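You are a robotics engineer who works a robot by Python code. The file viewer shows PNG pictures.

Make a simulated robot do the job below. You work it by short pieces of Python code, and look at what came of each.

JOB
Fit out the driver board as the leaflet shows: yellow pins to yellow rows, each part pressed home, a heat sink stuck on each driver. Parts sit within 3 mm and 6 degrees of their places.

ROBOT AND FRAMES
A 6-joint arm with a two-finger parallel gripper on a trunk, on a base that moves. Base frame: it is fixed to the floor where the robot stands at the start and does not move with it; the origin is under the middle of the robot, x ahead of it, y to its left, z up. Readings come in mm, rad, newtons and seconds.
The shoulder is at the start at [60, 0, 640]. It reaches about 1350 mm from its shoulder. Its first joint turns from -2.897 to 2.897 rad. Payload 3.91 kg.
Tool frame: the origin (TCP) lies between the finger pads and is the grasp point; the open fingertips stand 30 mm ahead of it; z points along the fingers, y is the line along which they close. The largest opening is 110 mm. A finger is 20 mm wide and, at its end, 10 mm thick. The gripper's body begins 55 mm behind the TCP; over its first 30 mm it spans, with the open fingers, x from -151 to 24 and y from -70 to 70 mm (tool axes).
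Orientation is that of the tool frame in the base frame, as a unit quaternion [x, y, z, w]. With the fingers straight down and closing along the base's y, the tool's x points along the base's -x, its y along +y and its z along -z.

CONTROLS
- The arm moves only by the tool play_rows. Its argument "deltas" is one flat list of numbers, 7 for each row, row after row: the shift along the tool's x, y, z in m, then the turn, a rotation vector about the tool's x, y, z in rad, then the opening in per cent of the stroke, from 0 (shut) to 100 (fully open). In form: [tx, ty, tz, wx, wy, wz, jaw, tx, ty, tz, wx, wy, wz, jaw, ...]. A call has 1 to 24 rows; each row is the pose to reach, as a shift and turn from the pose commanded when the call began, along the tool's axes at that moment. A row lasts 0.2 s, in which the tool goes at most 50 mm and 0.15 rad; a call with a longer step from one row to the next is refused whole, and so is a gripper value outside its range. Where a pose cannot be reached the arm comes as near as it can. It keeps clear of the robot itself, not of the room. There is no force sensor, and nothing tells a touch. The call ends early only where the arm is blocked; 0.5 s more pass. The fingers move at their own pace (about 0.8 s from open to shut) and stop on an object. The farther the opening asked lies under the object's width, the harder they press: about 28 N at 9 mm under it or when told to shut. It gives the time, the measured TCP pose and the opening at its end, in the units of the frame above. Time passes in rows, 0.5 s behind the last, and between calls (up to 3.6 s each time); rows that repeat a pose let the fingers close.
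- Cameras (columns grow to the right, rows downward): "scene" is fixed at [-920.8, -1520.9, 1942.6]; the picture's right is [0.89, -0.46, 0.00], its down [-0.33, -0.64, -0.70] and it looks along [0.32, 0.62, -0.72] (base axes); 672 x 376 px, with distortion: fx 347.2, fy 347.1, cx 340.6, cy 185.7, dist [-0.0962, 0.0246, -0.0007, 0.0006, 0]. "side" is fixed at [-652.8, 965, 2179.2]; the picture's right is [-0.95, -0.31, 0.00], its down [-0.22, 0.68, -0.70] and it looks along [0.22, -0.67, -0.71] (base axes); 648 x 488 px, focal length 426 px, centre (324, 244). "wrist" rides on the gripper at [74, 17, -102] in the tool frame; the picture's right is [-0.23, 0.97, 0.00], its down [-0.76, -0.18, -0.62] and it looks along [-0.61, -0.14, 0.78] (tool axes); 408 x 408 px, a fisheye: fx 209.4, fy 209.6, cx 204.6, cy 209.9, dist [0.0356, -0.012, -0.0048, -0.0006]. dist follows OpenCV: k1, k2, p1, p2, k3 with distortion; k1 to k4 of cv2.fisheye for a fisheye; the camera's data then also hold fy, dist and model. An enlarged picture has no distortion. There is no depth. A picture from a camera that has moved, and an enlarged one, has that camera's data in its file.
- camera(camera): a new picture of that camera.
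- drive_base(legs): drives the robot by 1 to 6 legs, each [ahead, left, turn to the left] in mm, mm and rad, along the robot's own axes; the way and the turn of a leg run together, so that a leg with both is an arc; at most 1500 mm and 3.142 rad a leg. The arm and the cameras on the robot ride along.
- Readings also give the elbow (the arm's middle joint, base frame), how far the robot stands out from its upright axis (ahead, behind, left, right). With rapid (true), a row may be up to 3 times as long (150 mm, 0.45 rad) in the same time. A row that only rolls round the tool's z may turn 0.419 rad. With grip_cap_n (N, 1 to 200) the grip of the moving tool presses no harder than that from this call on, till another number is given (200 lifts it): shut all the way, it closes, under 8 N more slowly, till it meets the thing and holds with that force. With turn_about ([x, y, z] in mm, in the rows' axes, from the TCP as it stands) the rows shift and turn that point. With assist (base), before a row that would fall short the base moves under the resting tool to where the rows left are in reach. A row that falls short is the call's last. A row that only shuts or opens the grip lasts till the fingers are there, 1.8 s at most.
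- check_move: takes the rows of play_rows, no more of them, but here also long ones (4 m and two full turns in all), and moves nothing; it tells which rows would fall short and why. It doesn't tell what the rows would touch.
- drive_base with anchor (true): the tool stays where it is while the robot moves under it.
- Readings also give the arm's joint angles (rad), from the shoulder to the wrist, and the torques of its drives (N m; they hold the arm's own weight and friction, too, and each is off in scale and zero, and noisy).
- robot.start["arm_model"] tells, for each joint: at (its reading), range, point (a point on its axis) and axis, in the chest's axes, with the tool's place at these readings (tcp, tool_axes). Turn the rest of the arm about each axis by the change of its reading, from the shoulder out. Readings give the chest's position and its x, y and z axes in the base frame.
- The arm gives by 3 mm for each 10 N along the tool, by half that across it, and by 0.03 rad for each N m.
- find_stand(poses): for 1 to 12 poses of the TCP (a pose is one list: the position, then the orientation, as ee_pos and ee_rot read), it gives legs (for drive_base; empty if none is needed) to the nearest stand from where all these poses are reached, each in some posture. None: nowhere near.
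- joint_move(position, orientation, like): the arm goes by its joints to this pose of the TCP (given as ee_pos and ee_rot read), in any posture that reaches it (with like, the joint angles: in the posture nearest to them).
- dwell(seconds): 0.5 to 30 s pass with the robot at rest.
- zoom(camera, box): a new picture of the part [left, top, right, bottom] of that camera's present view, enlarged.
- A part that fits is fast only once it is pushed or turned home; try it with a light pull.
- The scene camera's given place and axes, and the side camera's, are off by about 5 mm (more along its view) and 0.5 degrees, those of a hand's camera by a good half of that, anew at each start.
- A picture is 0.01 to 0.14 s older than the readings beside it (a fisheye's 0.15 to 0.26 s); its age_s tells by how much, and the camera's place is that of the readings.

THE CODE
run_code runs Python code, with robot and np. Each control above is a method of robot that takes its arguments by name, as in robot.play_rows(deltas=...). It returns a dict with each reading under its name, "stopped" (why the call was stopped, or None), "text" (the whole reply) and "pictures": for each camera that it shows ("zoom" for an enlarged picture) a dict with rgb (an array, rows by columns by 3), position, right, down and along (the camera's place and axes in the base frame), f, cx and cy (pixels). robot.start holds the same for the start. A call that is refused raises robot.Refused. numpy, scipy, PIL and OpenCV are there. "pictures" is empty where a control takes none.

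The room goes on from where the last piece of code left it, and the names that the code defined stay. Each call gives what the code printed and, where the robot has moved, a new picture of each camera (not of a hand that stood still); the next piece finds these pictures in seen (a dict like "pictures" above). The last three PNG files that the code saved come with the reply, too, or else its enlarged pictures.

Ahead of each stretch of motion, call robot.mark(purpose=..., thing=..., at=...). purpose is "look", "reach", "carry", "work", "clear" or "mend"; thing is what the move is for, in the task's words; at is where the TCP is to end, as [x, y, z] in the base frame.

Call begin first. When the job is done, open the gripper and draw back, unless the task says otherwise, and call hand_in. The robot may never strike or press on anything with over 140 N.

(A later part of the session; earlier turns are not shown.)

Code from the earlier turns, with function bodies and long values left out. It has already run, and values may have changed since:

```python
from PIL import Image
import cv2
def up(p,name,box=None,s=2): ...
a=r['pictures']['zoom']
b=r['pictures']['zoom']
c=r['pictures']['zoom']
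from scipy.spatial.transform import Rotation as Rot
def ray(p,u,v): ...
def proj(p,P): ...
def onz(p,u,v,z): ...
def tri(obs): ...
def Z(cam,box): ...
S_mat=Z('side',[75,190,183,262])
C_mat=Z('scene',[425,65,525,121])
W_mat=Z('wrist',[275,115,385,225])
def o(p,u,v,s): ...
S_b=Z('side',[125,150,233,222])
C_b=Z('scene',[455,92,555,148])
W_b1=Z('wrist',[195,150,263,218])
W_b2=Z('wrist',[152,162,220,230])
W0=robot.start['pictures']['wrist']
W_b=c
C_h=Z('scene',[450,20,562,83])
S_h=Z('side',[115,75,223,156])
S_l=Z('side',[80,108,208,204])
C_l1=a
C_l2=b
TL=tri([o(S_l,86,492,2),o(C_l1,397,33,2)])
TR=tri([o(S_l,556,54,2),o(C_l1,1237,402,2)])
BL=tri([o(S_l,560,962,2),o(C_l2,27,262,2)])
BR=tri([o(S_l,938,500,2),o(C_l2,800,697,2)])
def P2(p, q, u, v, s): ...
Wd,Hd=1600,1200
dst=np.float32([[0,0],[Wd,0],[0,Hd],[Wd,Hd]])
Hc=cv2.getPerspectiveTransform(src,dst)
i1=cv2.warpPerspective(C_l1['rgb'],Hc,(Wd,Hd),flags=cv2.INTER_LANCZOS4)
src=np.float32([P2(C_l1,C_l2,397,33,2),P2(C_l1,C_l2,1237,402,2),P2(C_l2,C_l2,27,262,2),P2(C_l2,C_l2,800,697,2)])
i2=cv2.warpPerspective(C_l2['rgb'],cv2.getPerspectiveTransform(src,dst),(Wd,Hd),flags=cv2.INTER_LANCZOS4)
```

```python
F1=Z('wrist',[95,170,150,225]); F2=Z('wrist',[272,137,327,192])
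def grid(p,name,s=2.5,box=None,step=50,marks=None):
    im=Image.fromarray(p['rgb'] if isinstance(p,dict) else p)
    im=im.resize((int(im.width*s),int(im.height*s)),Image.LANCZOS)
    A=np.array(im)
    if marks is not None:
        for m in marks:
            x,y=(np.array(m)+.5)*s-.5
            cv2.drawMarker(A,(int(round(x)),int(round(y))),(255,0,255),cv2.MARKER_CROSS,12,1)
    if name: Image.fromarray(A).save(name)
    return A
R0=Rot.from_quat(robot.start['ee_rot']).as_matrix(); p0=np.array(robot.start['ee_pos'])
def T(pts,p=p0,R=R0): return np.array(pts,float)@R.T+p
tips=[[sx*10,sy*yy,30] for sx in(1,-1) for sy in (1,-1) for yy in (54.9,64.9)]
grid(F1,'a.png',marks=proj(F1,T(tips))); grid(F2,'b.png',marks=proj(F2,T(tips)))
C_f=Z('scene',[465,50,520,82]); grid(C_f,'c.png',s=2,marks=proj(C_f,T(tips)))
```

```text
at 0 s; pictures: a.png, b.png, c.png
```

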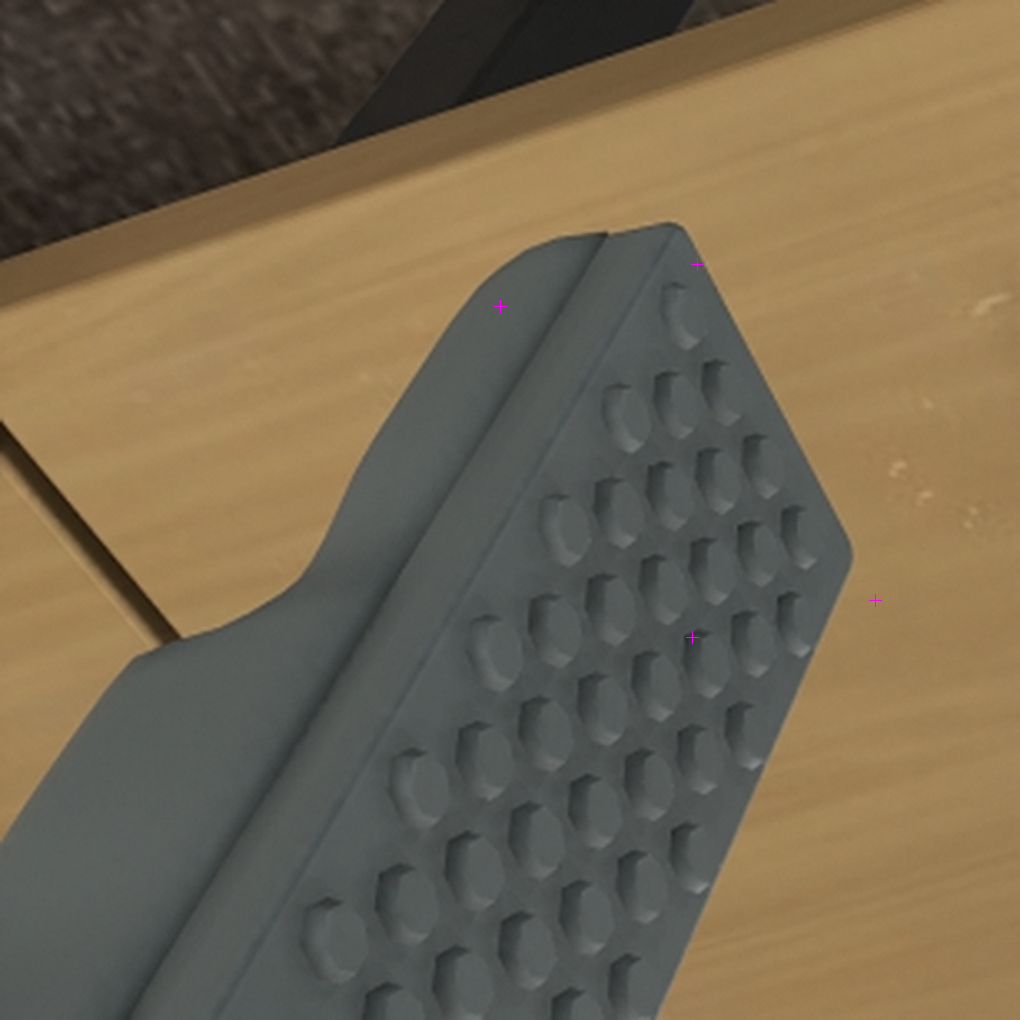

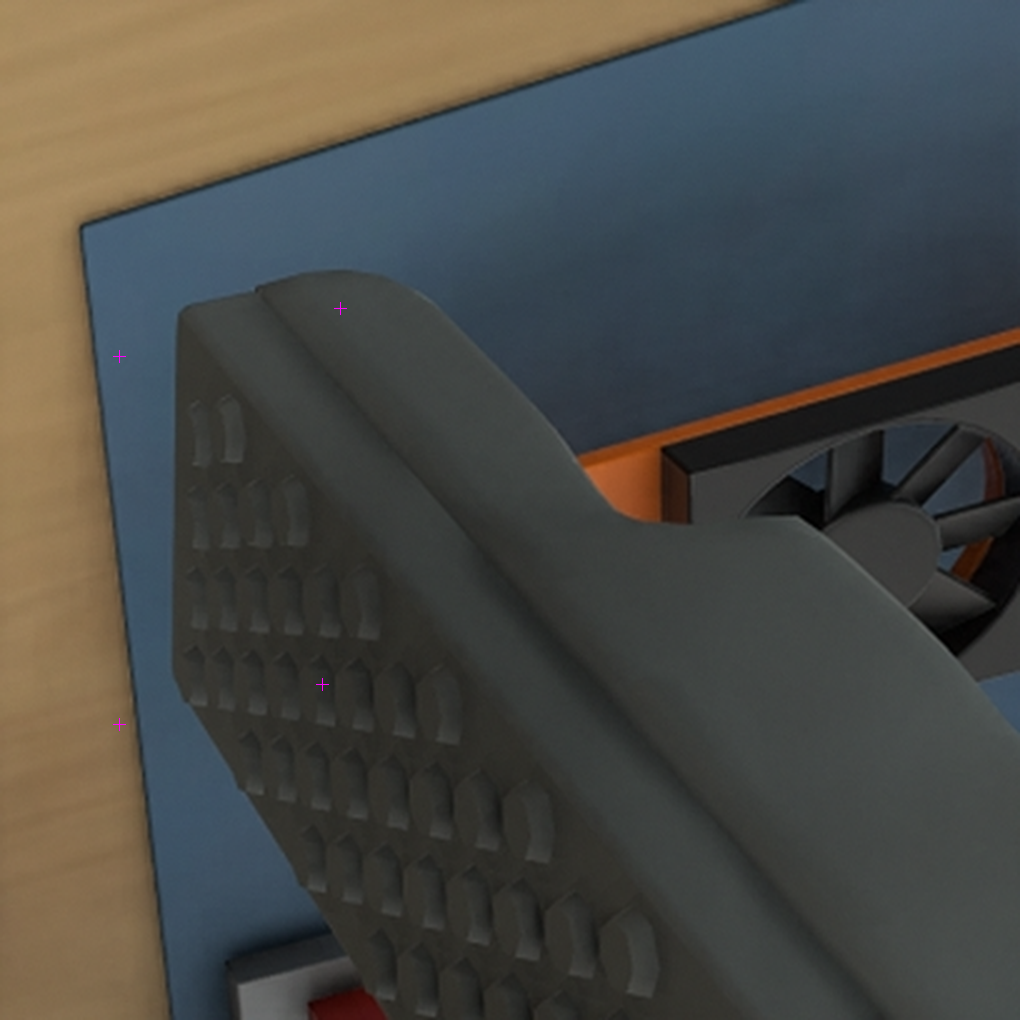

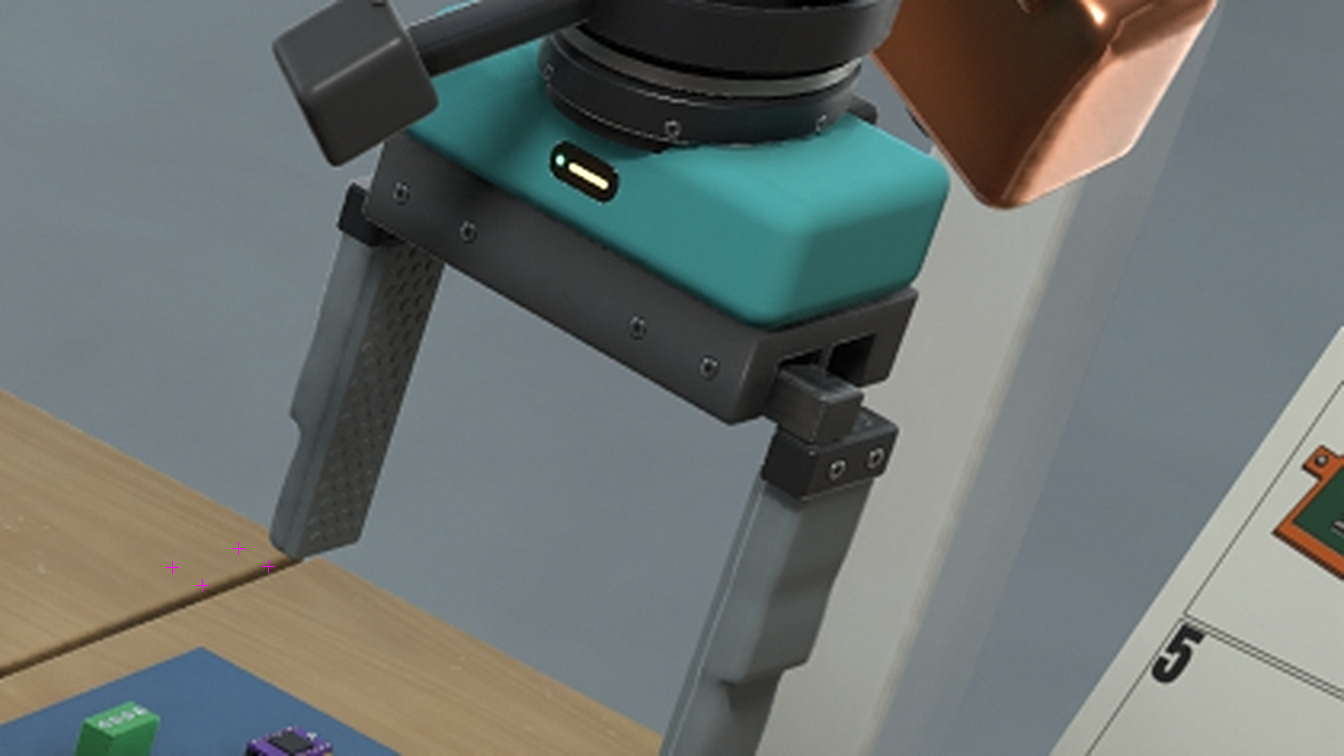

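```python
from scipy.optimize import least_squares
np.set_printoptions(precision=2,suppress=True,linewidth=160)
def camR(p):
    M=np.stack([p['right'],p['down'],p['along']],1); U,_,Vt=np.linalg.svd(M); return U@Vt
RC0=R0.T@camR(W0); TC0=R0.T@(np.array(W0['position'])-p0)   # nominal mount
print(TC0, RC0)
def kind(p):
    q=np.array(p['position'])
    return 'scene' if abs(q[0]+920.8)<1 else 'side' if abs(q[0]+652.8)<1 else 'wrist'
def toolpose(p):
    R=camR(p)@RC0.T; return np.array(p['position'])-R@TC0,R
CAL={'wrist':np.zeros(6),'scene':np.zeros(6),'side':np.zeros(6)}
SHOT={}
def shotkey(p): return tuple(np.round(p['position'],1))+tuple(np.round(p['right'],4))
def campose(p,cal=None,shot=None):
    cal=cal or CAL; k=kind(p); d=cal[k]
    if k!='wrist': return np.array(p['position'])+d[:3], camR(p)@Rot.from_rotvec(d[3:]).as_matrix()
    t,R=toolpose(p)
    if shot is not None:
        t=t+shot[:3]; R=Rot.from_rotvec(shot[3:]).as_matrix()@R
    return t+R@(TC0+d[:3]), R@RC0@Rot.from_rotvec(d[3:]).as_matrix()
def fix(p,use_shot=True):
    q=dict(p); t,R=campose(p,shot=SHOT.get(shotkey(p)) if use_shot else None)
    q.update(position=t,right=R[:,0],down=R[:,1],along=R[:,2]); return q
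OBS=[]  # name, picture meta, normalised xy, sigma (rad), tool point or None
def add(name,p,u,v,s,sig=1.0,tool=None):
    _,uu,vv=o(p,u,v,s); O,d=ray(p,uu,vv)
    M=np.stack([p['right'],p['down'],p['along']],1); c=np.linalg.solve(M,d); c/=np.linalg.norm(c)
    m={k:v for k,v in p.items() if k!='rgb'}
    OBS.append(dict(name=name,p=m,c=c,sig=sig/s/p['f'],tool=tool))
PTS={}
def BA(sp=0.15,sr=0.0006,verbose=True,extra=None):
    names=sorted({b['name'] for b in OBS if b['tool'] is None})
    keys=sorted({shotkey(b['p']) for b in OBS if kind(b['p'])=='wrist'})
    for n in names:
        if n not in PTS:
            A=np.zeros((3,3)); bb=np.zeros(3)
            for b in OBS:
                if b['name']==n:
                    t,R=campose(b['p']); d=R@b['c']; M=np.eye(3)-np.outer(d,d); A+=M; bb+=M@t
            A[2,2]+=1e-4; bb[2]+=1e-4*790
            PTS[n]=np.linalg.solve(A,bb)
    ni={n:i for i,n in enumerate(names)}; ki={k:i for i,k in enumerate(keys)}
    x0=np.concatenate([CAL['wrist'],CAL['scene'],CAL['side']]+[SHOT.get(k,np.zeros(6)) for k in keys]+[PTS[n] for n in names])
    groups={}
    for i,b in enumerate(OBS): groups.setdefault(shotkey(b['p']),[]).append(i)
    C=np.array([b['c'] for b in OBS]); SG=np.array([b['sig'] for b in OBS])
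    def un(x):
        return {'wrist':x[:6],'scene':x[6:12],'side':x[12:18]},x[18:18+6*len(keys)].reshape(-1,6),x[18+6*len(keys):].reshape(-1,3)
    def f(x,raw=False):
        cal,sh,P=un(x); E=np.zeros((len(OBS),3)); D=np.zeros(len(OBS))
        for k,ids in groups.items():
            p=OBS[ids[0]]['p']; s=sh[ki[k]] if k in ki else None
            t,R=campose(p,cal,s)
            if s is not None:
                tt,RR=toolpose(p); tt=tt+s[:3]; RR=Rot.from_rotvec(s[3:]).as_matrix()@RR
            else: tt,RR=p0,R0
            X=np.array([P[ni[OBS[i]['name']]] if OBS[i]['tool'] is None else tt+RR@np.array(OBS[i]['tool']) for i in ids])
            q=(X-t)@R; n=np.linalg.norm(q,axis=1); D[ids]=n; E[ids]=q/n[:,None]-C[ids]
        if raw: return np.linalg.norm(E,axis=1)*D
        r=[(E/SG[:,None]).ravel(),x[:3]/3,x[3:6]/.006,x[6:9]/6,x[9:12]/.009,x[12:15]/6,x[15:18]/.009,(sh[:,:3]/sp).ravel(),(sh[:,3:]/sr).ravel(),(P[:,2]-790)/200]
        if extra: r.append(np.array(extra({n:P[ni[n]] for n in names})))
        return np.concatenate(r)
    sol=least_squares(f,x0,x_scale='jac',loss='soft_l1',f_scale=2.5)
    cal,sh,P=un(sol.x); CAL.update({k:v.copy() for k,v in cal.items()})
    for k in keys: SHOT[k]=sh[ki[k]].copy()
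    for n in names: PTS[n]=P[ni[n]].copy()
    cov=np.linalg.pinv(sol.jac.T@sol.jac); sd=np.sqrt(np.diag(cov))
    e=f(sol.x,True)
    if verbose:
        for k in CAL: print(k,CAL[k][:3],CAL[k][3:]*1000)
        print('sd wrist',sd[:3],sd[3:6]*1000,'cost',sol.cost,len(OBS))
        for k in keys: print('shot',np.array(k[:3]),SHOT[k][:3],SHOT[k][3:]*1000)
        for n in names: print(n,PTS[n],'sd',sd[18+6*len(keys)+3*ni[n]:][:3],'res',np.array([e[i] for i,b in enumerate(OBS) if b['name']==n]))
        print('tool res',np.array([e[i] for i,b in enumerate(OBS) if b['tool'] is not None]))
    return sol
for n,l in {
 'm_nl':[(S_mat,823,817,2),(C_mat,160,366,2),(W_mat,831,184,2.5)],
 'm_nr':[(S_mat,1160,339,2),(C_mat,583,629,2),(W_mat,14,439,2.5)],
 'm_fl':[(S_mat,19,683,2),(C_mat,628,182,2)],
 'scrL':[(S_mat,1021,233,2),(C_mat,786,610,2),(W_b,867,433,2.5)],
 'scrR':[(S_b,711,328,2),(C_b,905,574,2),(W_b,99,647,2.5)],
 'p_nl':[(S_mat,1191,208,2),(C_mat,724,661,2),(W_b1,824,126,2.5)],
 'p_fl':[(S_mat,888,163,2),(C_mat,930,568,2),(W_b1,969,816,2.5)],
 'p_fr':[(S_b,548,317,2),(C_b,976,480,2),(W_b,224,785,2.5)],
 'p_nr':[(C_b,770,585,2),(W_b,58,491,2.5)],
 'cap1':[(S_b,348,566,2),(C_b,608,259,2),(W_b1,722,876,2.5)],
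 'cap2':[(S_b,386,518,2),(C_b,667,293,2),(W_b1,539,922,2.5)],
 'cap3':[(S_b,424,471,2),(C_b,730,329,2),(W_b1,360,967,2.5)],
 'fan_nl':[(S_mat,846,523,2),(C_mat,406,377,2),(W_mat,509,445,2.5)],
 'L_tl':[(S_l,86,492,2),(C_l1,397,33,2)],'L_tr':[(S_l,556,54,2),(C_l1,1237,402,2)],
 'L_bl':[(S_l,560,962,2),(C_l2,27,262,2)],'L_br':[(S_l,938,500,2),(C_l2,800,697,2)]}.items():
    for q in l: add(n,*q,sig=2)
add('f',F1,678,218,2.5,4,tool=[10,-54.9,30]); add('f',F1,856,556,2.5,4,tool=[-10,-54.9,30])
add('f',F2,179,307,2.5,4,tool=[10,54.9,30]); add('f',F2,172,678,2.5,4,tool=[-10,54.9,30])
add('f',C_f,298,560,2,6,tool=[10,54.9,30]); add('f',C_f,359,541,2,6,tool=[-10,54.9,30])
def flat(P):
    z=[P[n][2] for n in ('p_nl','p_fl','p_fr','p_nr')]; m=[P[n][2] for n in('m_nl','m_nr','m_fl')]
    return [(a-np.mean(z))/.1 for a in z]+[(a-np.mean(m))/.1 for a in m]
sol=BA(extra=flat)
```

```text
[  73.71   16.8  -102.75] [[-0.23 -0.76 -0.61]
 [ 0.97 -0.18 -0.14]
 [-0.   -0.62  0.78]]
wrist [-3.38 -1.1   3.03] [-3.58 -2.11 -5.64]
scene [ 0.14  5.69 -3.61] [-2.3  -7.47 -1.75]
side [-3.65  2.89  1.15] [-1.51  2.2  -1.81]
sd wrist [0.51 0.55 0.39] [3.6  3.21 1.9 ] cost 14.382348428360897 51
shot [ 353.2 -435.4 1230.7] [-0. -0.  0.] [-0.07  0.02  0.03]
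L_bl [ 763.75 -324.52  784.39] sd [2.25 1.71 2.02] res [1.05 1.1 ]
L_br [ 807.45 -740.73  783.7 ] sd [2.62 1.77 2.34] res [0.39 0.29]
L_tl [ 914.71 -307.19 1042.58] sd [2.43 1.91 1.85] res [0.08 0.1 ]
L_tr [ 956.85 -726.29 1041.72] sd [2.87 1.98 2.13] res [0.37 0.32]
cap1 [ 706.81 -410.57  801.03] sd [1.97 1.28 1.85] res [0.12 0.19 0.04]
cap2 [ 709.78 -444.28  801.42] sd [2.   1.26 1.88] res [0.3  0.6  0.11]
cap3 [ 713.2  -478.2   801.32] sd [2.01 1.27 1.9 ] res [0.24 0.15 0.04]
fan_nl [ 574.35 -149.2   816.53] sd [1.62 1.71 1.61] res [0.41 0.69 0.98]
m_fl [857.62  -3.73 779.27] sd [2.48 2.06 1.57] res [0.23 0.33]
m_nl [520.88 -38.36 779.28] sd [1.61 1.93 1.57] res [0.26 0.09 0.3 ]
m_nr [ 549.09 -315.46  779.27] sd [1.55 1.4  1.57] res [0.32 0.14 0.34]
p_fl [ 709.49 -365.14  792.93] sd [1.9  1.38 1.64] res [0.68 0.6  0.14]
p_fr [ 733.01 -603.81  792.92] sd [2.06 1.48 1.64] res [0.74 0.54 0.56]
p_nl [ 570.18 -379.28  792.93] sd [1.36 1.15 1.64] res [0.37 0.54 0.09]
p_nr [ 594.43 -617.2   792.92] sd [1.59 1.37 1.64] res [0.68 0.4 ]
scrL [ 637.63 -352.24  783.64] sd [1.77 1.38 1.82] res [0.43 0.52 0.42]
scrR [ 666.09 -630.93  782.92] sd [1.93 1.45 1.98] res [0.31 0.16 0.15]
tool res [0.28 0.33 0.29 0.39 0.76 0.36]
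at 0 s; pictures: none, as the robot has not moved
```

```python
def trif(l): return tri([o(fix(q[0]),*q[1:]) for q in l])
tops={'proc':[(S_mat,378,426,2),(C_mat,777,319,2)],'radio':[(S_mat,747,662,2),(C_mat,334,357,2),(W_mat,634,412,2.5)],
'dW1':[(S_mat,633,645,2),(C_mat,400,333,2),(W_mat,607,523,2.5)],'dR1':[(S_mat,433,631,2),(C_mat,500,281,2),(W_mat,594,679,2.5)],
'dR2':[(S_mat,330,565,2),(C_mat,618,269,2)],'dP1':[(S_mat,208,555,2),(C_mat,679,238,2)],
'dP2':[(S_mat,458,291,2),(C_mat,925,383,2)],'dW2':[(S_mat,599,285,2),(C_mat,876,429,2),(W_mat,132,862,2.5)],
'h1':[(S_mat,528,658,2),(C_mat,428,297,2)],'h2':[(S_mat,520,556,2),(C_mat,551,322,2)],'h3':[(S_mat,582,484,2),(C_mat,613,361,2)],
'h4':[(S_mat,499,458,2),(C_mat,681,344,2)],'h5':[(S_mat,544,337,2),(C_mat,823,393,2)],'h6':[(S_mat,667,295,2),(C_mat,828,447,2)],
'relay':[(S_mat,541,372,2),(C_mat,737,340,2)],'fB':[(S_mat,708,371,2),(C_mat,692,416,2)],'fR':[(S_mat,768,295,2),(C_mat,768,462,2)],
't1':[(S_mat,654,575,2),(C_mat,457,336,2),(W_mat,540,569,2.5)],'t2':[(S_mat,267,601,2),(C_mat,582,222,2),(W_mat,599,796,2.5)],
'fan':[(S_mat,863,380,2),(C_mat,556,406,2)]}
PART={}
for n,l in tops.items():
    X,e=trif(l); PART[n]=X; print(n,X,e)
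PHI=np.radians(5.73); BC=np.mean([PTS[n] for n in('p_nl','p_fl','p_fr','p_nr')],0); print(BC)
def axes(phi): return np.array([np.sin(phi),-np.cos(phi),0]),np.array([np.cos(phi),np.sin(phi),0])
def ortho(pics,c,phi,w,h,res,z=None,dofix=True):
    U,V=axes(phi); uu,vv=np.meshgrid((np.arange(int(w*res))+.5)/res-w/2,h/2-(np.arange(int(h*res))+.5)/res)
    P=np.array(c,float)+uu[...,None]*U+vv[...,None]*V
    if z is not None: P[...,2]=z
    out=np.zeros(P.shape[:2]+(3,),np.uint8)
    for p in (pics if isinstance(pics,list) else [pics]):
        q=proj(fix(p) if dofix else p,P).astype(np.float32); H,W=p['rgb'].shape[:2]
        m=(q[...,0]>=1)&(q[...,0]<=W-2)&(q[...,1]>=1)&(q[...,1]<=H-2)
        im=cv2.remap(p['rgb'],q[...,0],q[...,1],cv2.INTER_CUBIC); out[m]=im[m]
    return out
def ticks(A,w,h,res,step=10,lines=False):
    A=A.copy()
    for u in np.arange(-(w//2//step)*step,w/2,step):
        x=int(round((u+w/2)*res-.5)); cv2.line(A,(x,0),(x,8),(255,255,255),1); cv2.putText(A,'%g'%u,(x-8,20),0,.38,(255,255,255),1)
    for v in np.arange(-(h//2//step)*step,h/2,step):
        y=int(round((h/2-v)*res-.5)); cv2.line(A,(0,y),(8,y),(255,255,255),1); cv2.putText(A,'%g'%v,(10,y+4),0,.38,(255,255,255),1)
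    return A
A=ortho([W_b,W_b2,W_b1],BC,PHI,260,160,6,z=BC[2]+8.5); Image.fromarray(ticks(A,260,160,6)).save('a.png')
A=ortho([S_mat],[700,-165,0],PHI,300,350,3.5,z=791); Image.fromarray(ticks(A,300,350,3.5,20)).save('b.png')
```

```text
proc [ 809.29 -160.68  791.17] [0.36, 0.36]
radio [584.99 -89.72 793.37] [0.21, 0.25, 0.42]
dW1 [632.39 -84.54 791.98] [0.94, 0.59, 0.46]
dR1 [711.32 -67.52 791.77] [0.39, 0.37, 0.09]
dR2 [773.06 -85.99 791.76] [0.43, 0.43]
dP1 [822.66 -76.23 791.53] [0.21, 0.21]
dP2 [ 831.02 -240.27  791.23] [0.02, 0.02]
dW2 [ 777.81 -261.5   791.46] [0.08, 0.27, 0.29]
h1 [665.86 -65.26 793.38] [0.28, 0.28]
h2 [ 704.76 -112.46  793.07] [0.24, 0.24]
h3 [ 707.29 -155.08  792.85] [0.5, 0.5]
h4 [ 748.67 -158.05  792.6 ] [0.33, 0.33]
h5 [ 777.7  -225.68  792.63] [0.08, 0.08]
h6 [ 745.43 -263.43  792.43] [0.59, 0.59]
relay [ 746.37 -191.18  811.86] [0.4, 0.4]
fB [ 693.64 -221.77  800.85] [0.14, 0.14]
fR [ 698.2  -269.29  800.54] [0.38, 0.38]
t1 [ 640.92 -113.05  801.94] [0.38, 0.42, 0.46]
t2 [773.29 -54.29 802.06] [0.21, 0.12, 0.09]
fan [ 606.82 -214.04  826.37] [0.13, 0.13]
[ 651.77 -491.36  792.93]
at 0 s; pictures: a.png, b.png
```

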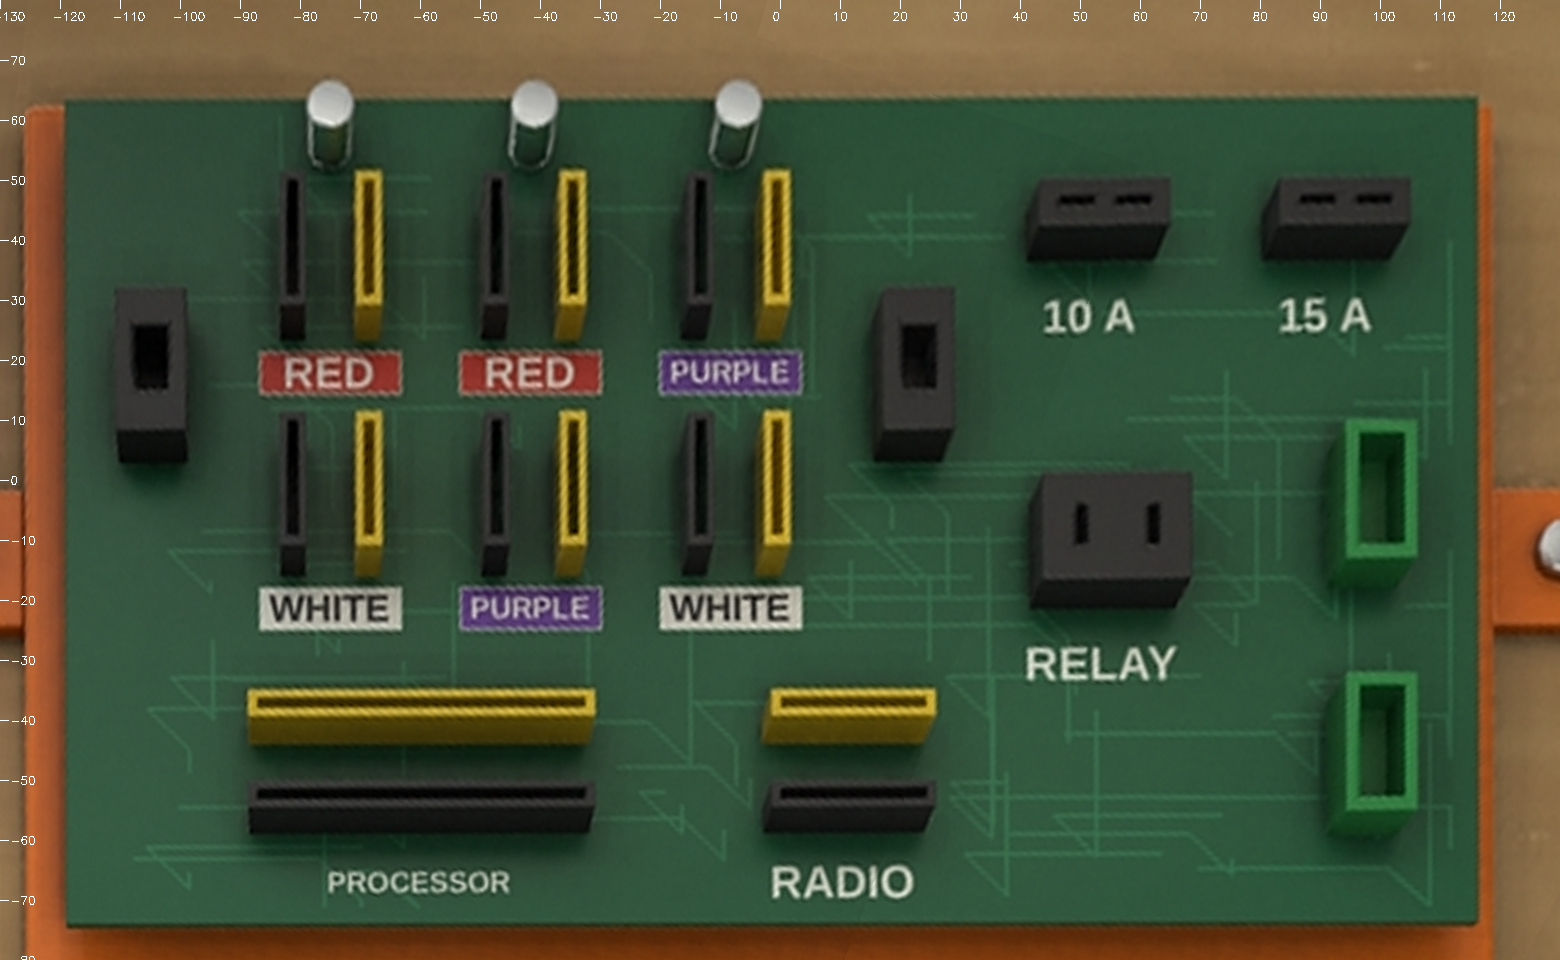

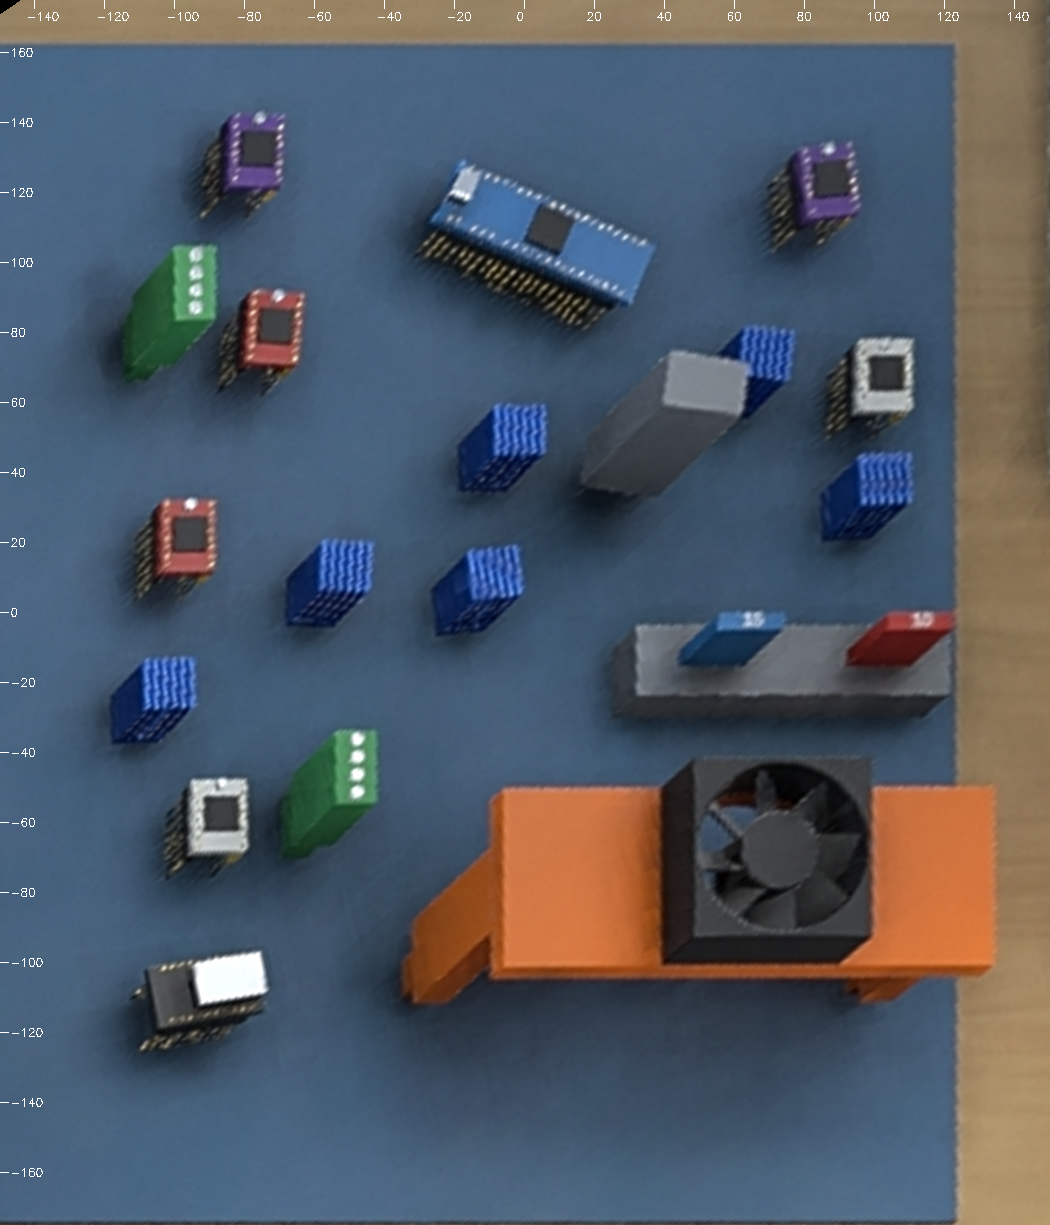

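```python
def totool(X,p=p0,R=R0): return R.T@(np.array(X)-p)
for uv in [(731,422),(886,380),(364,213)]:
    print(totool(onz(*o(fix(C_f),*uv,2),p0[2]+55)))
X,e=trif([(S_l,877,56,2),(C_h,700,329,2)]); print('screw',totool(X),e)
X,e=trif([(S_h,619,463,2),(C_h,700,329,2)]); print('screw',totool(X),e)
# box outline on the tool's y=0, +-25 planes
def ony(p,u,v,y):
    O,d=ray(p,u,v); Ot=totool(O); dt=R0.T@d; return Ot+dt*(y-Ot[1])/dt[1]
for nm,uv in dict(outer=(450,622),low=(522,664),top=(490,478),inner=(640,640),topin=(553,508)).items():
    print(nm,[ony(*o(fix(S_h),*uv,2),y) for y in(-30,0,30)])
for nm,uv in dict(outer=(773,360),low=(665,468),low2=(728,440),top=(697,256),inner=(603,395)).items():
    print('C',nm,[ony(*o(fix(C_h),*uv,2),y) for y in(-35,-25,0,30)])
q=Z('side',[140,100,194,141]); 
A=grid(q,None,s=2); Image.fromarray(A).save('a.png'); S_box=q
q=Z('scene',[478,32,532,62]); A=grid(q,'b.png',s=2); C_box=q
```

```text
[ 21.14 -54.73 -54.96]
[-22.12 -55.9  -55.04]
[ 21.25  55.15 -54.96]
screw [-100.26   -5.44 -120.29] [2.43, 2.43]
screw [-100.46   -5.23 -120.05] [2.3, 2.3]
outer [array([-222.35,  -30.  ,  -22.36]), array([-195.3 ,    0.  ,  -43.63]), array([-168.25,   30.  ,  -64.9 ])]
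low [array([-194.34,  -30.  ,   -9.2 ]), array([-167.87,    0.  ,  -30.74]), array([-141.4 ,   30.  ,  -52.28])]
top [array([-182.64,  -30.  ,  -89.83]), array([-156.41,    0.  , -109.7 ]), array([-130.18,   30.  , -129.57])]
inner [array([-135.58,  -30.  ,  -30.17]), array([-110.32,    0.  ,  -51.28]), array([-85.06,  30.  , -72.38])]
topin [array([-157.86,  -30.  ,  -81.68]), array([-132.14,    0.  , -101.72]), array([-106.43,   30.  , -121.76])]
C outer [array([-112.99,  -35.  , -113.46]), array([-127.22,  -25.  , -106.7 ]), array([-162.77,    0.  ,  -89.79]), array([-205.43,   30.  ,  -69.51])]
C low [array([-68.15, -35.  , -75.04]), array([-81.93, -25.  , -67.9 ]), array([-116.39,    0.  ,  -50.07]), array([-157.75,   30.  ,  -28.66])]
C low2 [array([-103.09,  -35.  ,  -80.14]), array([-117.22,  -25.  ,  -73.06]), array([-152.53,    0.  ,  -55.35]), array([-194.91,   30.  ,  -34.09])]
C top [array([ -39.75,  -35.  , -171.68]), array([ -53.26,  -25.  , -165.48]), array([ -87.04,    0.  , -149.99]), array([-127.56,   30.  , -131.41])]
C inner [array([ -11.54,  -35.  , -118.98]), array([ -24.77,  -25.  , -112.27]), array([-57.86,   0.  , -95.5 ]), array([-97.56,  30.  , -75.38])]
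at 0 s; pictures: a.png, b.png
```

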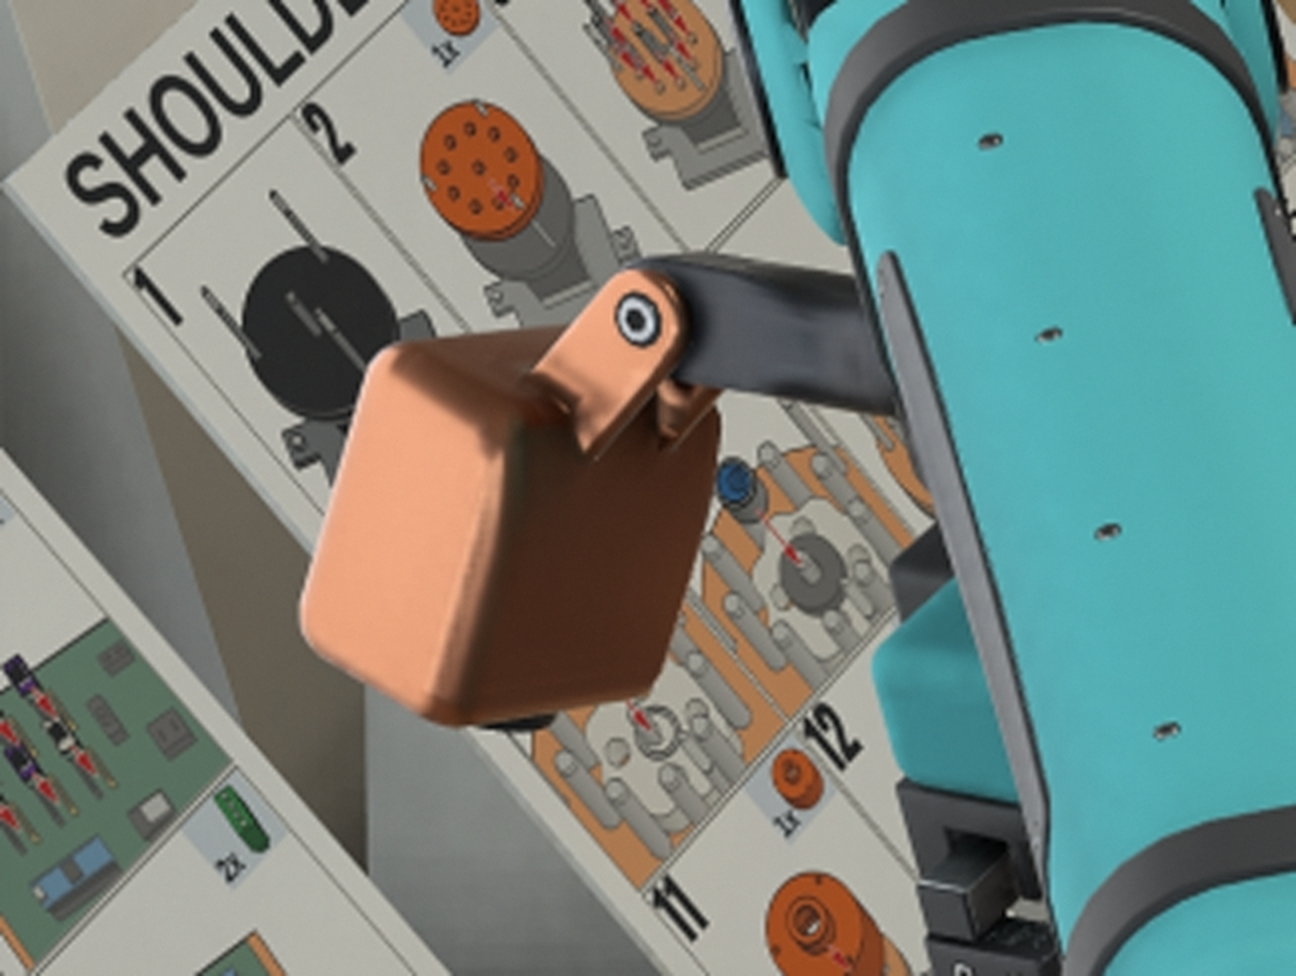

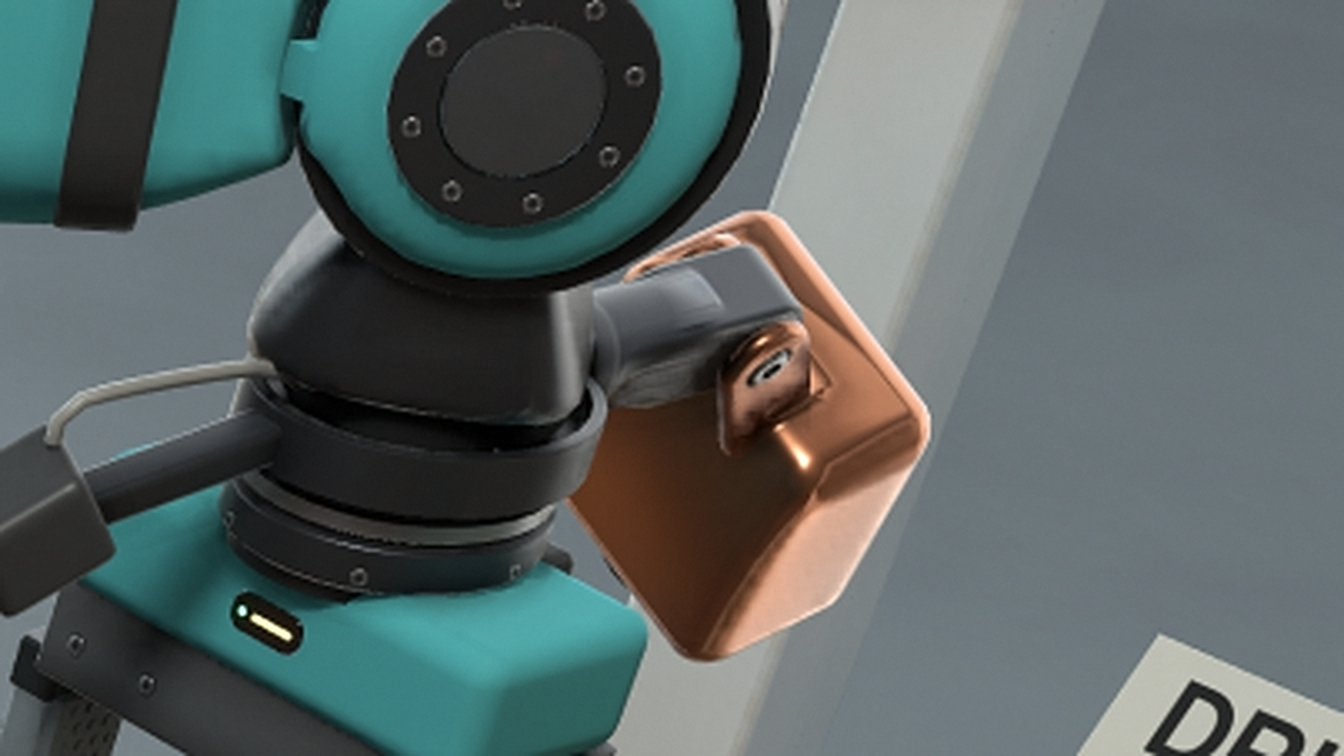

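```python
from scipy.interpolate import CubicSpline, PchipInterpolator
RD=np.diag([-1.,1,-1])
def Rpsi(psi): return Rot.from_euler('z',psi).as_matrix()@RD
def psi_of(R): return np.arctan2(-R[0,1],R[1,1])
UB,VB=axes(PHI)
def B(u,v,z): return np.array([BC[0],BC[1],0])+u*UB+v*VB+np.array([0,0,z])
def toB(X): d=np.array(X)-BC; return np.array([d@UB,d@VB,X[2]])
def boxpts(x,y,z,n=5): return np.array([[a,b,c] for a in np.linspace(*x,n) for b in np.linspace(*y,n) for c in np.linspace(*z,n)])
HAND={'body':boxpts((-28,28),(-60,60),(-110,-55)),'box':boxpts((-155,-50),(-48,48),(-150,-55),9),'cam':boxpts((55,105),(-5,42),(-138,-85)),'wrist':boxpts((-62,62),(-62,62),(-265,-140))}
def leafclear(p,R):
    a=toB(PTS['L_bl']); b=toB(PTS['L_br']); t=toB(PTS['L_tl']); k=(t[1]-a[1])/(t[2]-a[2]); out={}
    for n,H in HAND.items():
        X=H@R.T+p; d=X-BC; u=d@UB; v=d@VB; z=X[:,2]
        out[n]=np.max([a[0]-u,u-b[0],(a[1]+(z-a[2])*k-v)/np.hypot(1,k),z-t[2]-3],0).min()
    return out
CMD={'p':p0.copy(),'R':RD.copy(),'psi':0.0,'g':110.0}
LOG=[]
def path(way,vmax=32,wmax=.125,blend=25,n=None):
    """way: list of (pos,psi,gap). Rounded corners, eased speed; returns rows."""
    W=np.array([[*CMD['p'],CMD['psi'],CMD['g']]]+[[*w[0],w[1],w[2]] for w in way],float)
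    L=lambda d: np.maximum(np.linalg.norm(d[...,:3],axis=-1),np.abs(d[...,3])*vmax/wmax)
    pts=[W[0]]
    for i in range(1,len(W)-1):
        l0,l1=L(W[i]-W[i-1]),L(W[i+1]-W[i]); bl=blend[i-1] if hasattr(blend,'__len__') else blend
        A=W[i]+(W[i-1]-W[i])*min(bl/l0,.5 if i>1 else .8); C=W[i]+(W[i+1]-W[i])*min(bl/l1,.5 if i<len(W)-2 else .8)
        for t in np.linspace(0,1,20): pts.append((1-t)**2*A+2*t*(1-t)*W[i]+t*t*C)
    pts.append(W[-1]); pts=np.array(pts)
    s=np.r_[0,np.cumsum(L(np.diff(pts,axis=0))+1e-9)]
    if n is None: n=int(min(24,max(2,np.ceil(s[-1]/vmax+np.clip(s[-1]/12,1,4)))))
    ramp=min(.5,4/n); tt=np.linspace(0,1,401); sp=np.sin(np.clip(np.minimum(tt,1-tt)/ramp,0,1)*np.pi/2)
    cs=np.cumsum(sp); cs=(cs-cs[0])/(cs[-1]-cs[0]); si=np.interp(np.arange(1,n+1)/n,tt,cs)*s[-1]
    return np.stack([np.interp(si,s,pts[:,j]) for j in range(5)],1)
def deltas(rows):
    D=[]
    for r in rows:
        D+=list(CMD['R'].T@(r[:3]-CMD['p'])/1000)+list(Rot.from_matrix(CMD['R'].T@Rpsi(r[3])).as_rotvec())+[float(np.clip(r[4]/1.1,0,100))]
    return [float(x) for x in D]
def check(rows,ask=True):
    c=[leafclear(r[:3],Rpsi(r[3])) for r in rows]
    st=np.diff(np.vstack([[*CMD['p'],CMD['psi'],CMD['g']],rows]),axis=0)
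    print('rows',len(rows),'max step %.1f mm %.3f rad'%(np.linalg.norm(st[:,:3],axis=1).max(),np.abs(st[:,3]).max()),'leaflet',{k:round(min(x[k] for x in c)) for k in c[0]})
    if ask: print(robot.check_move(deltas=deltas(rows))['text'])
    return min(min(x.values()) for x in c)
LAST={}
def play(rows,**kw):
    rows=np.array(rows,float); r=robot.play_rows(deltas=deltas(rows),**kw)
    e=rows[-1]; CMD.update(p=e[:3].copy(),psi=e[3],R=Rpsi(e[3]),g=e[4])
    w=r['pictures'].get('wrist') or robot.camera(camera='wrist')['pictures']['wrist']
    t,R=toolpose(w); LAST.update(r=r,w=w,t=t,R=R)
    er=Rot.from_matrix(R@CMD['R'].T).as_rotvec()
    LOG.append(dict(cmd=e.copy(),ee=np.array(r['ee_pos']),t=t,R=R,q=r['joint angles'],tq=r['joint torques'],gap=r['finger_gap']))
    print('t',r['t'],'stopped',r['stopped'],'ee',r['ee_pos'],'err',np.array(r['ee_pos'])-e[:3],'rot err mrad',er*1000,'gap',r['finger_gap'],'q',r['joint angles'],'tq',r['joint torques'])
    if r['stopped']: print(r['text'])
    return r
A=ortho([S_mat],PART['proc'],PHI+np.radians(-24),80,50,10,z=790.5); A2=ortho([C_mat],PART['proc'],PHI+np.radians(-24),80,50,10,z=790.5)
Image.fromarray(np.vstack([ticks(A,80,50,10),ticks(A2,80,50,10)])).save('a.png')
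psi=PHI+np.radians(90-24)
rows=path([([790,-175,905],psi,34),([809.3,-160.7,856],psi,34)],blend=60); check(rows); print(rows)
```

```text
rows 22 max step 29.3 mm 0.072 rad leaflet {'body': 68, 'box': 102, 'cam': 60, 'wrist': 66}
every row is in reach
[[ 430.98 -448.93 1125.18    0.01  109.1 ]
 [ 442.72 -439.98 1117.97    0.06  106.65]
 [ 460.14 -426.69 1107.29    0.12  103.  ]
 [ 480.58 -411.09 1094.76    0.19   98.73]
 [ 501.52 -395.12 1081.92    0.26   94.35]
 [ 522.45 -379.14 1069.08    0.33   89.97]
 [ 543.38 -363.17 1056.24    0.4    85.59]
 [ 564.32 -347.2  1043.4     0.47   81.21]
 [ 585.25 -331.22 1030.57    0.55   76.83]
 [ 606.18 -315.25 1017.73    0.62   72.45]
 [ 627.12 -299.28 1004.89    0.69   68.07]
 [ 648.05 -283.31  992.05    0.76   63.69]
 [ 668.99 -267.33  979.21    0.83   59.32]
 [ 689.92 -251.36  966.38    0.91   54.94]
 [ 710.85 -235.39  953.54    0.98   50.56]
 [ 731.79 -219.42  940.7     1.05   46.18]
 [ 752.68 -203.48  927.74    1.12   41.82]
 [ 772.52 -188.37  912.43    1.19   38.01]
 [ 789.66 -175.39  893.81    1.23   35.31]
 [ 801.4  -166.56  874.86    1.25   34.13]
 [ 807.4  -162.11  860.82    1.25   34.  ]
 [ 809.3  -160.7   856.      1.25   34.  ]]
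at 0 s; pictures: scene, wrist, side, a.png
```

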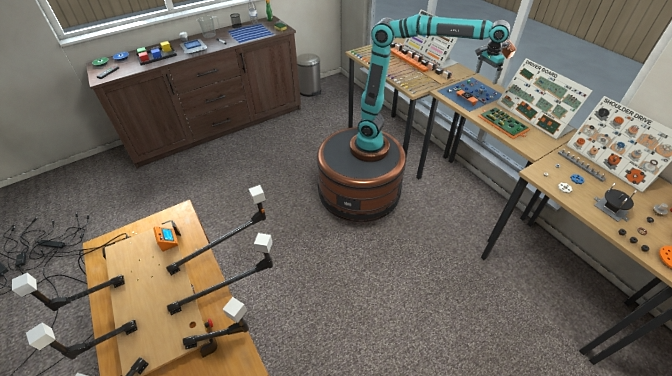

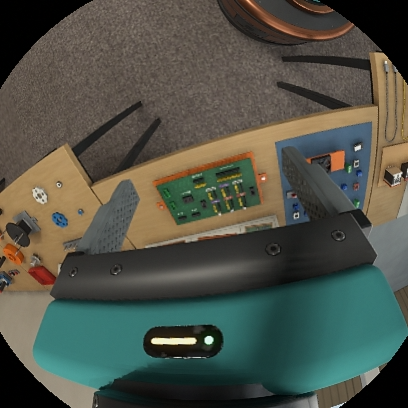

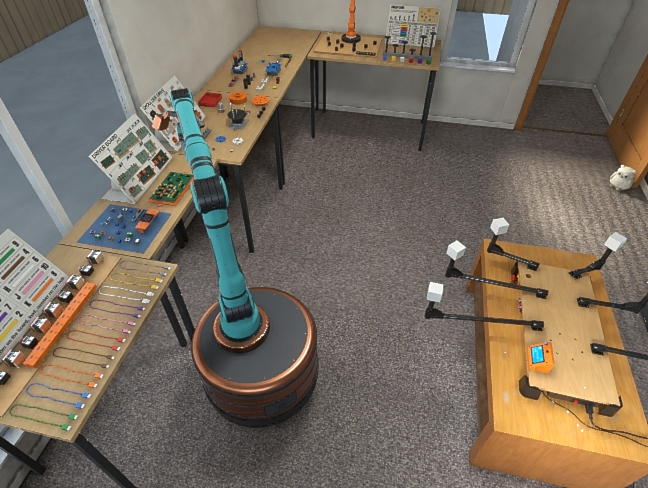

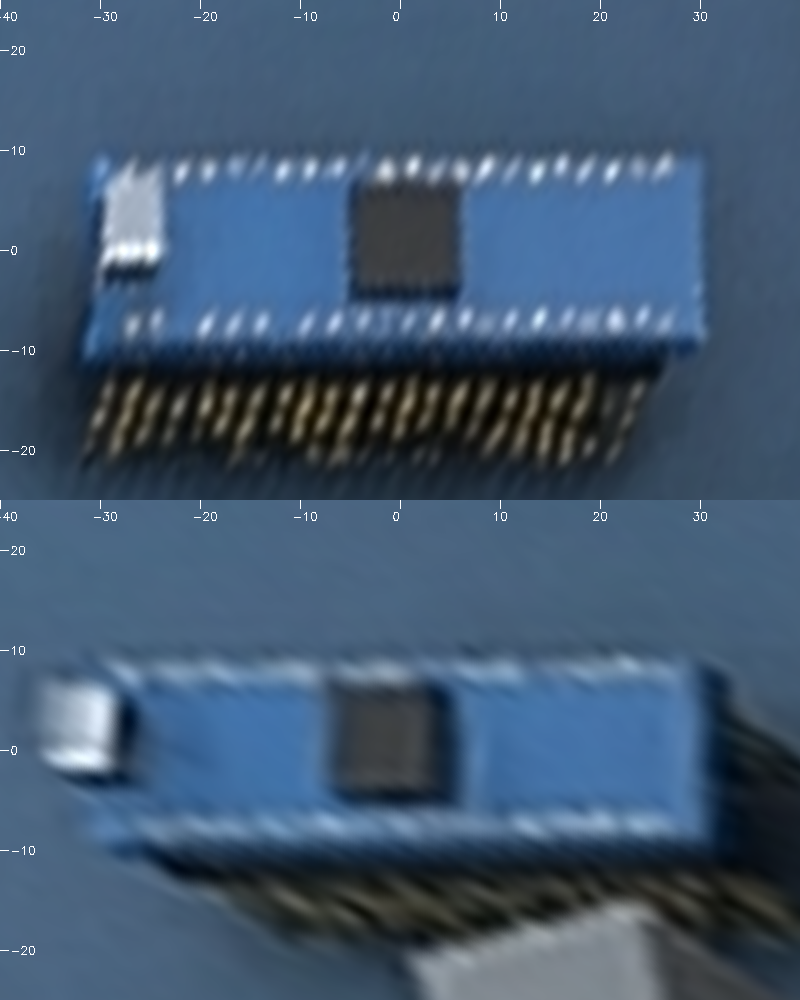

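```python
def ZB(cx,cy,w=68):
    cx=np.clip(cx,w/2,408-w/2); cy=np.clip(cy,w/2,408-w/2)
    return Z('wrist',[round(cx-w/2),round(cy-w/2),round(cx-w/2)+w,round(cy-w/2)+w])
def look(X,w=68):
    uv=proj(fix(LAST['w']),np.array(X,float)); return ZB(uv[0],uv[1],w)
LAST.update(w=W0,t=p0,R=R0)
W0_tiles=[ZB(x,y,56) for x in (175,215,255,295,335,365) for y in (150,190,215)]
W0_scr=[ZB(74,272,50),ZB(116,269,50),ZB(274,249,50),ZB(338,236,50)]
robot.mark(purpose='reach',thing='processor',at=[809,-161,817])
r=play(rows)
print(r['text'])
H1=look(PART['proc'],110); grid(H1,'a.png')
```

```text
t 6.0 stopped None ee [807.6, -157.8, 856.9] err [-1.7  2.9  0.9] rot err mrad [-3.    0.2   3.82] gap 33.7 q [0.209, 0.309, 0.0, 1.574, -0.002, 1.255, -1.463] tq [0.49, -45.85, -1.26, -19.44, 0.03, -0.07, -0.58]
t: 6.0
ee_pos: [807.6, -157.8, 856.9]
ee_rot: [-0.588, 0.809, 0.0, 0.0]
finger_gap: 33.7
joint angles: [0.209, 0.309, 0.0, 1.574, -0.002, 1.255, -1.463]
joint torques: [0.49, -45.85, -1.26, -19.44, 0.03, -0.07, -0.58]
elbow: [279.0, -48.1, 1188.7]
joints allow a turn about the tool's z of: [4.363, -1.396]
robot x, y, heading: [1.3, -1.5, -0.0]
stands out: [875.0, 305.0, 305.0, 305.0]
chest position: [62.0, -0.8, 639.3]
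chest axes: [[1.0, 0.0, -0.0043], [0.0, 1.0, 0.0007], [0.0043, -0.0007, 1.0]]
at 6 s; pictures: scene, wrist, side, a.png
```

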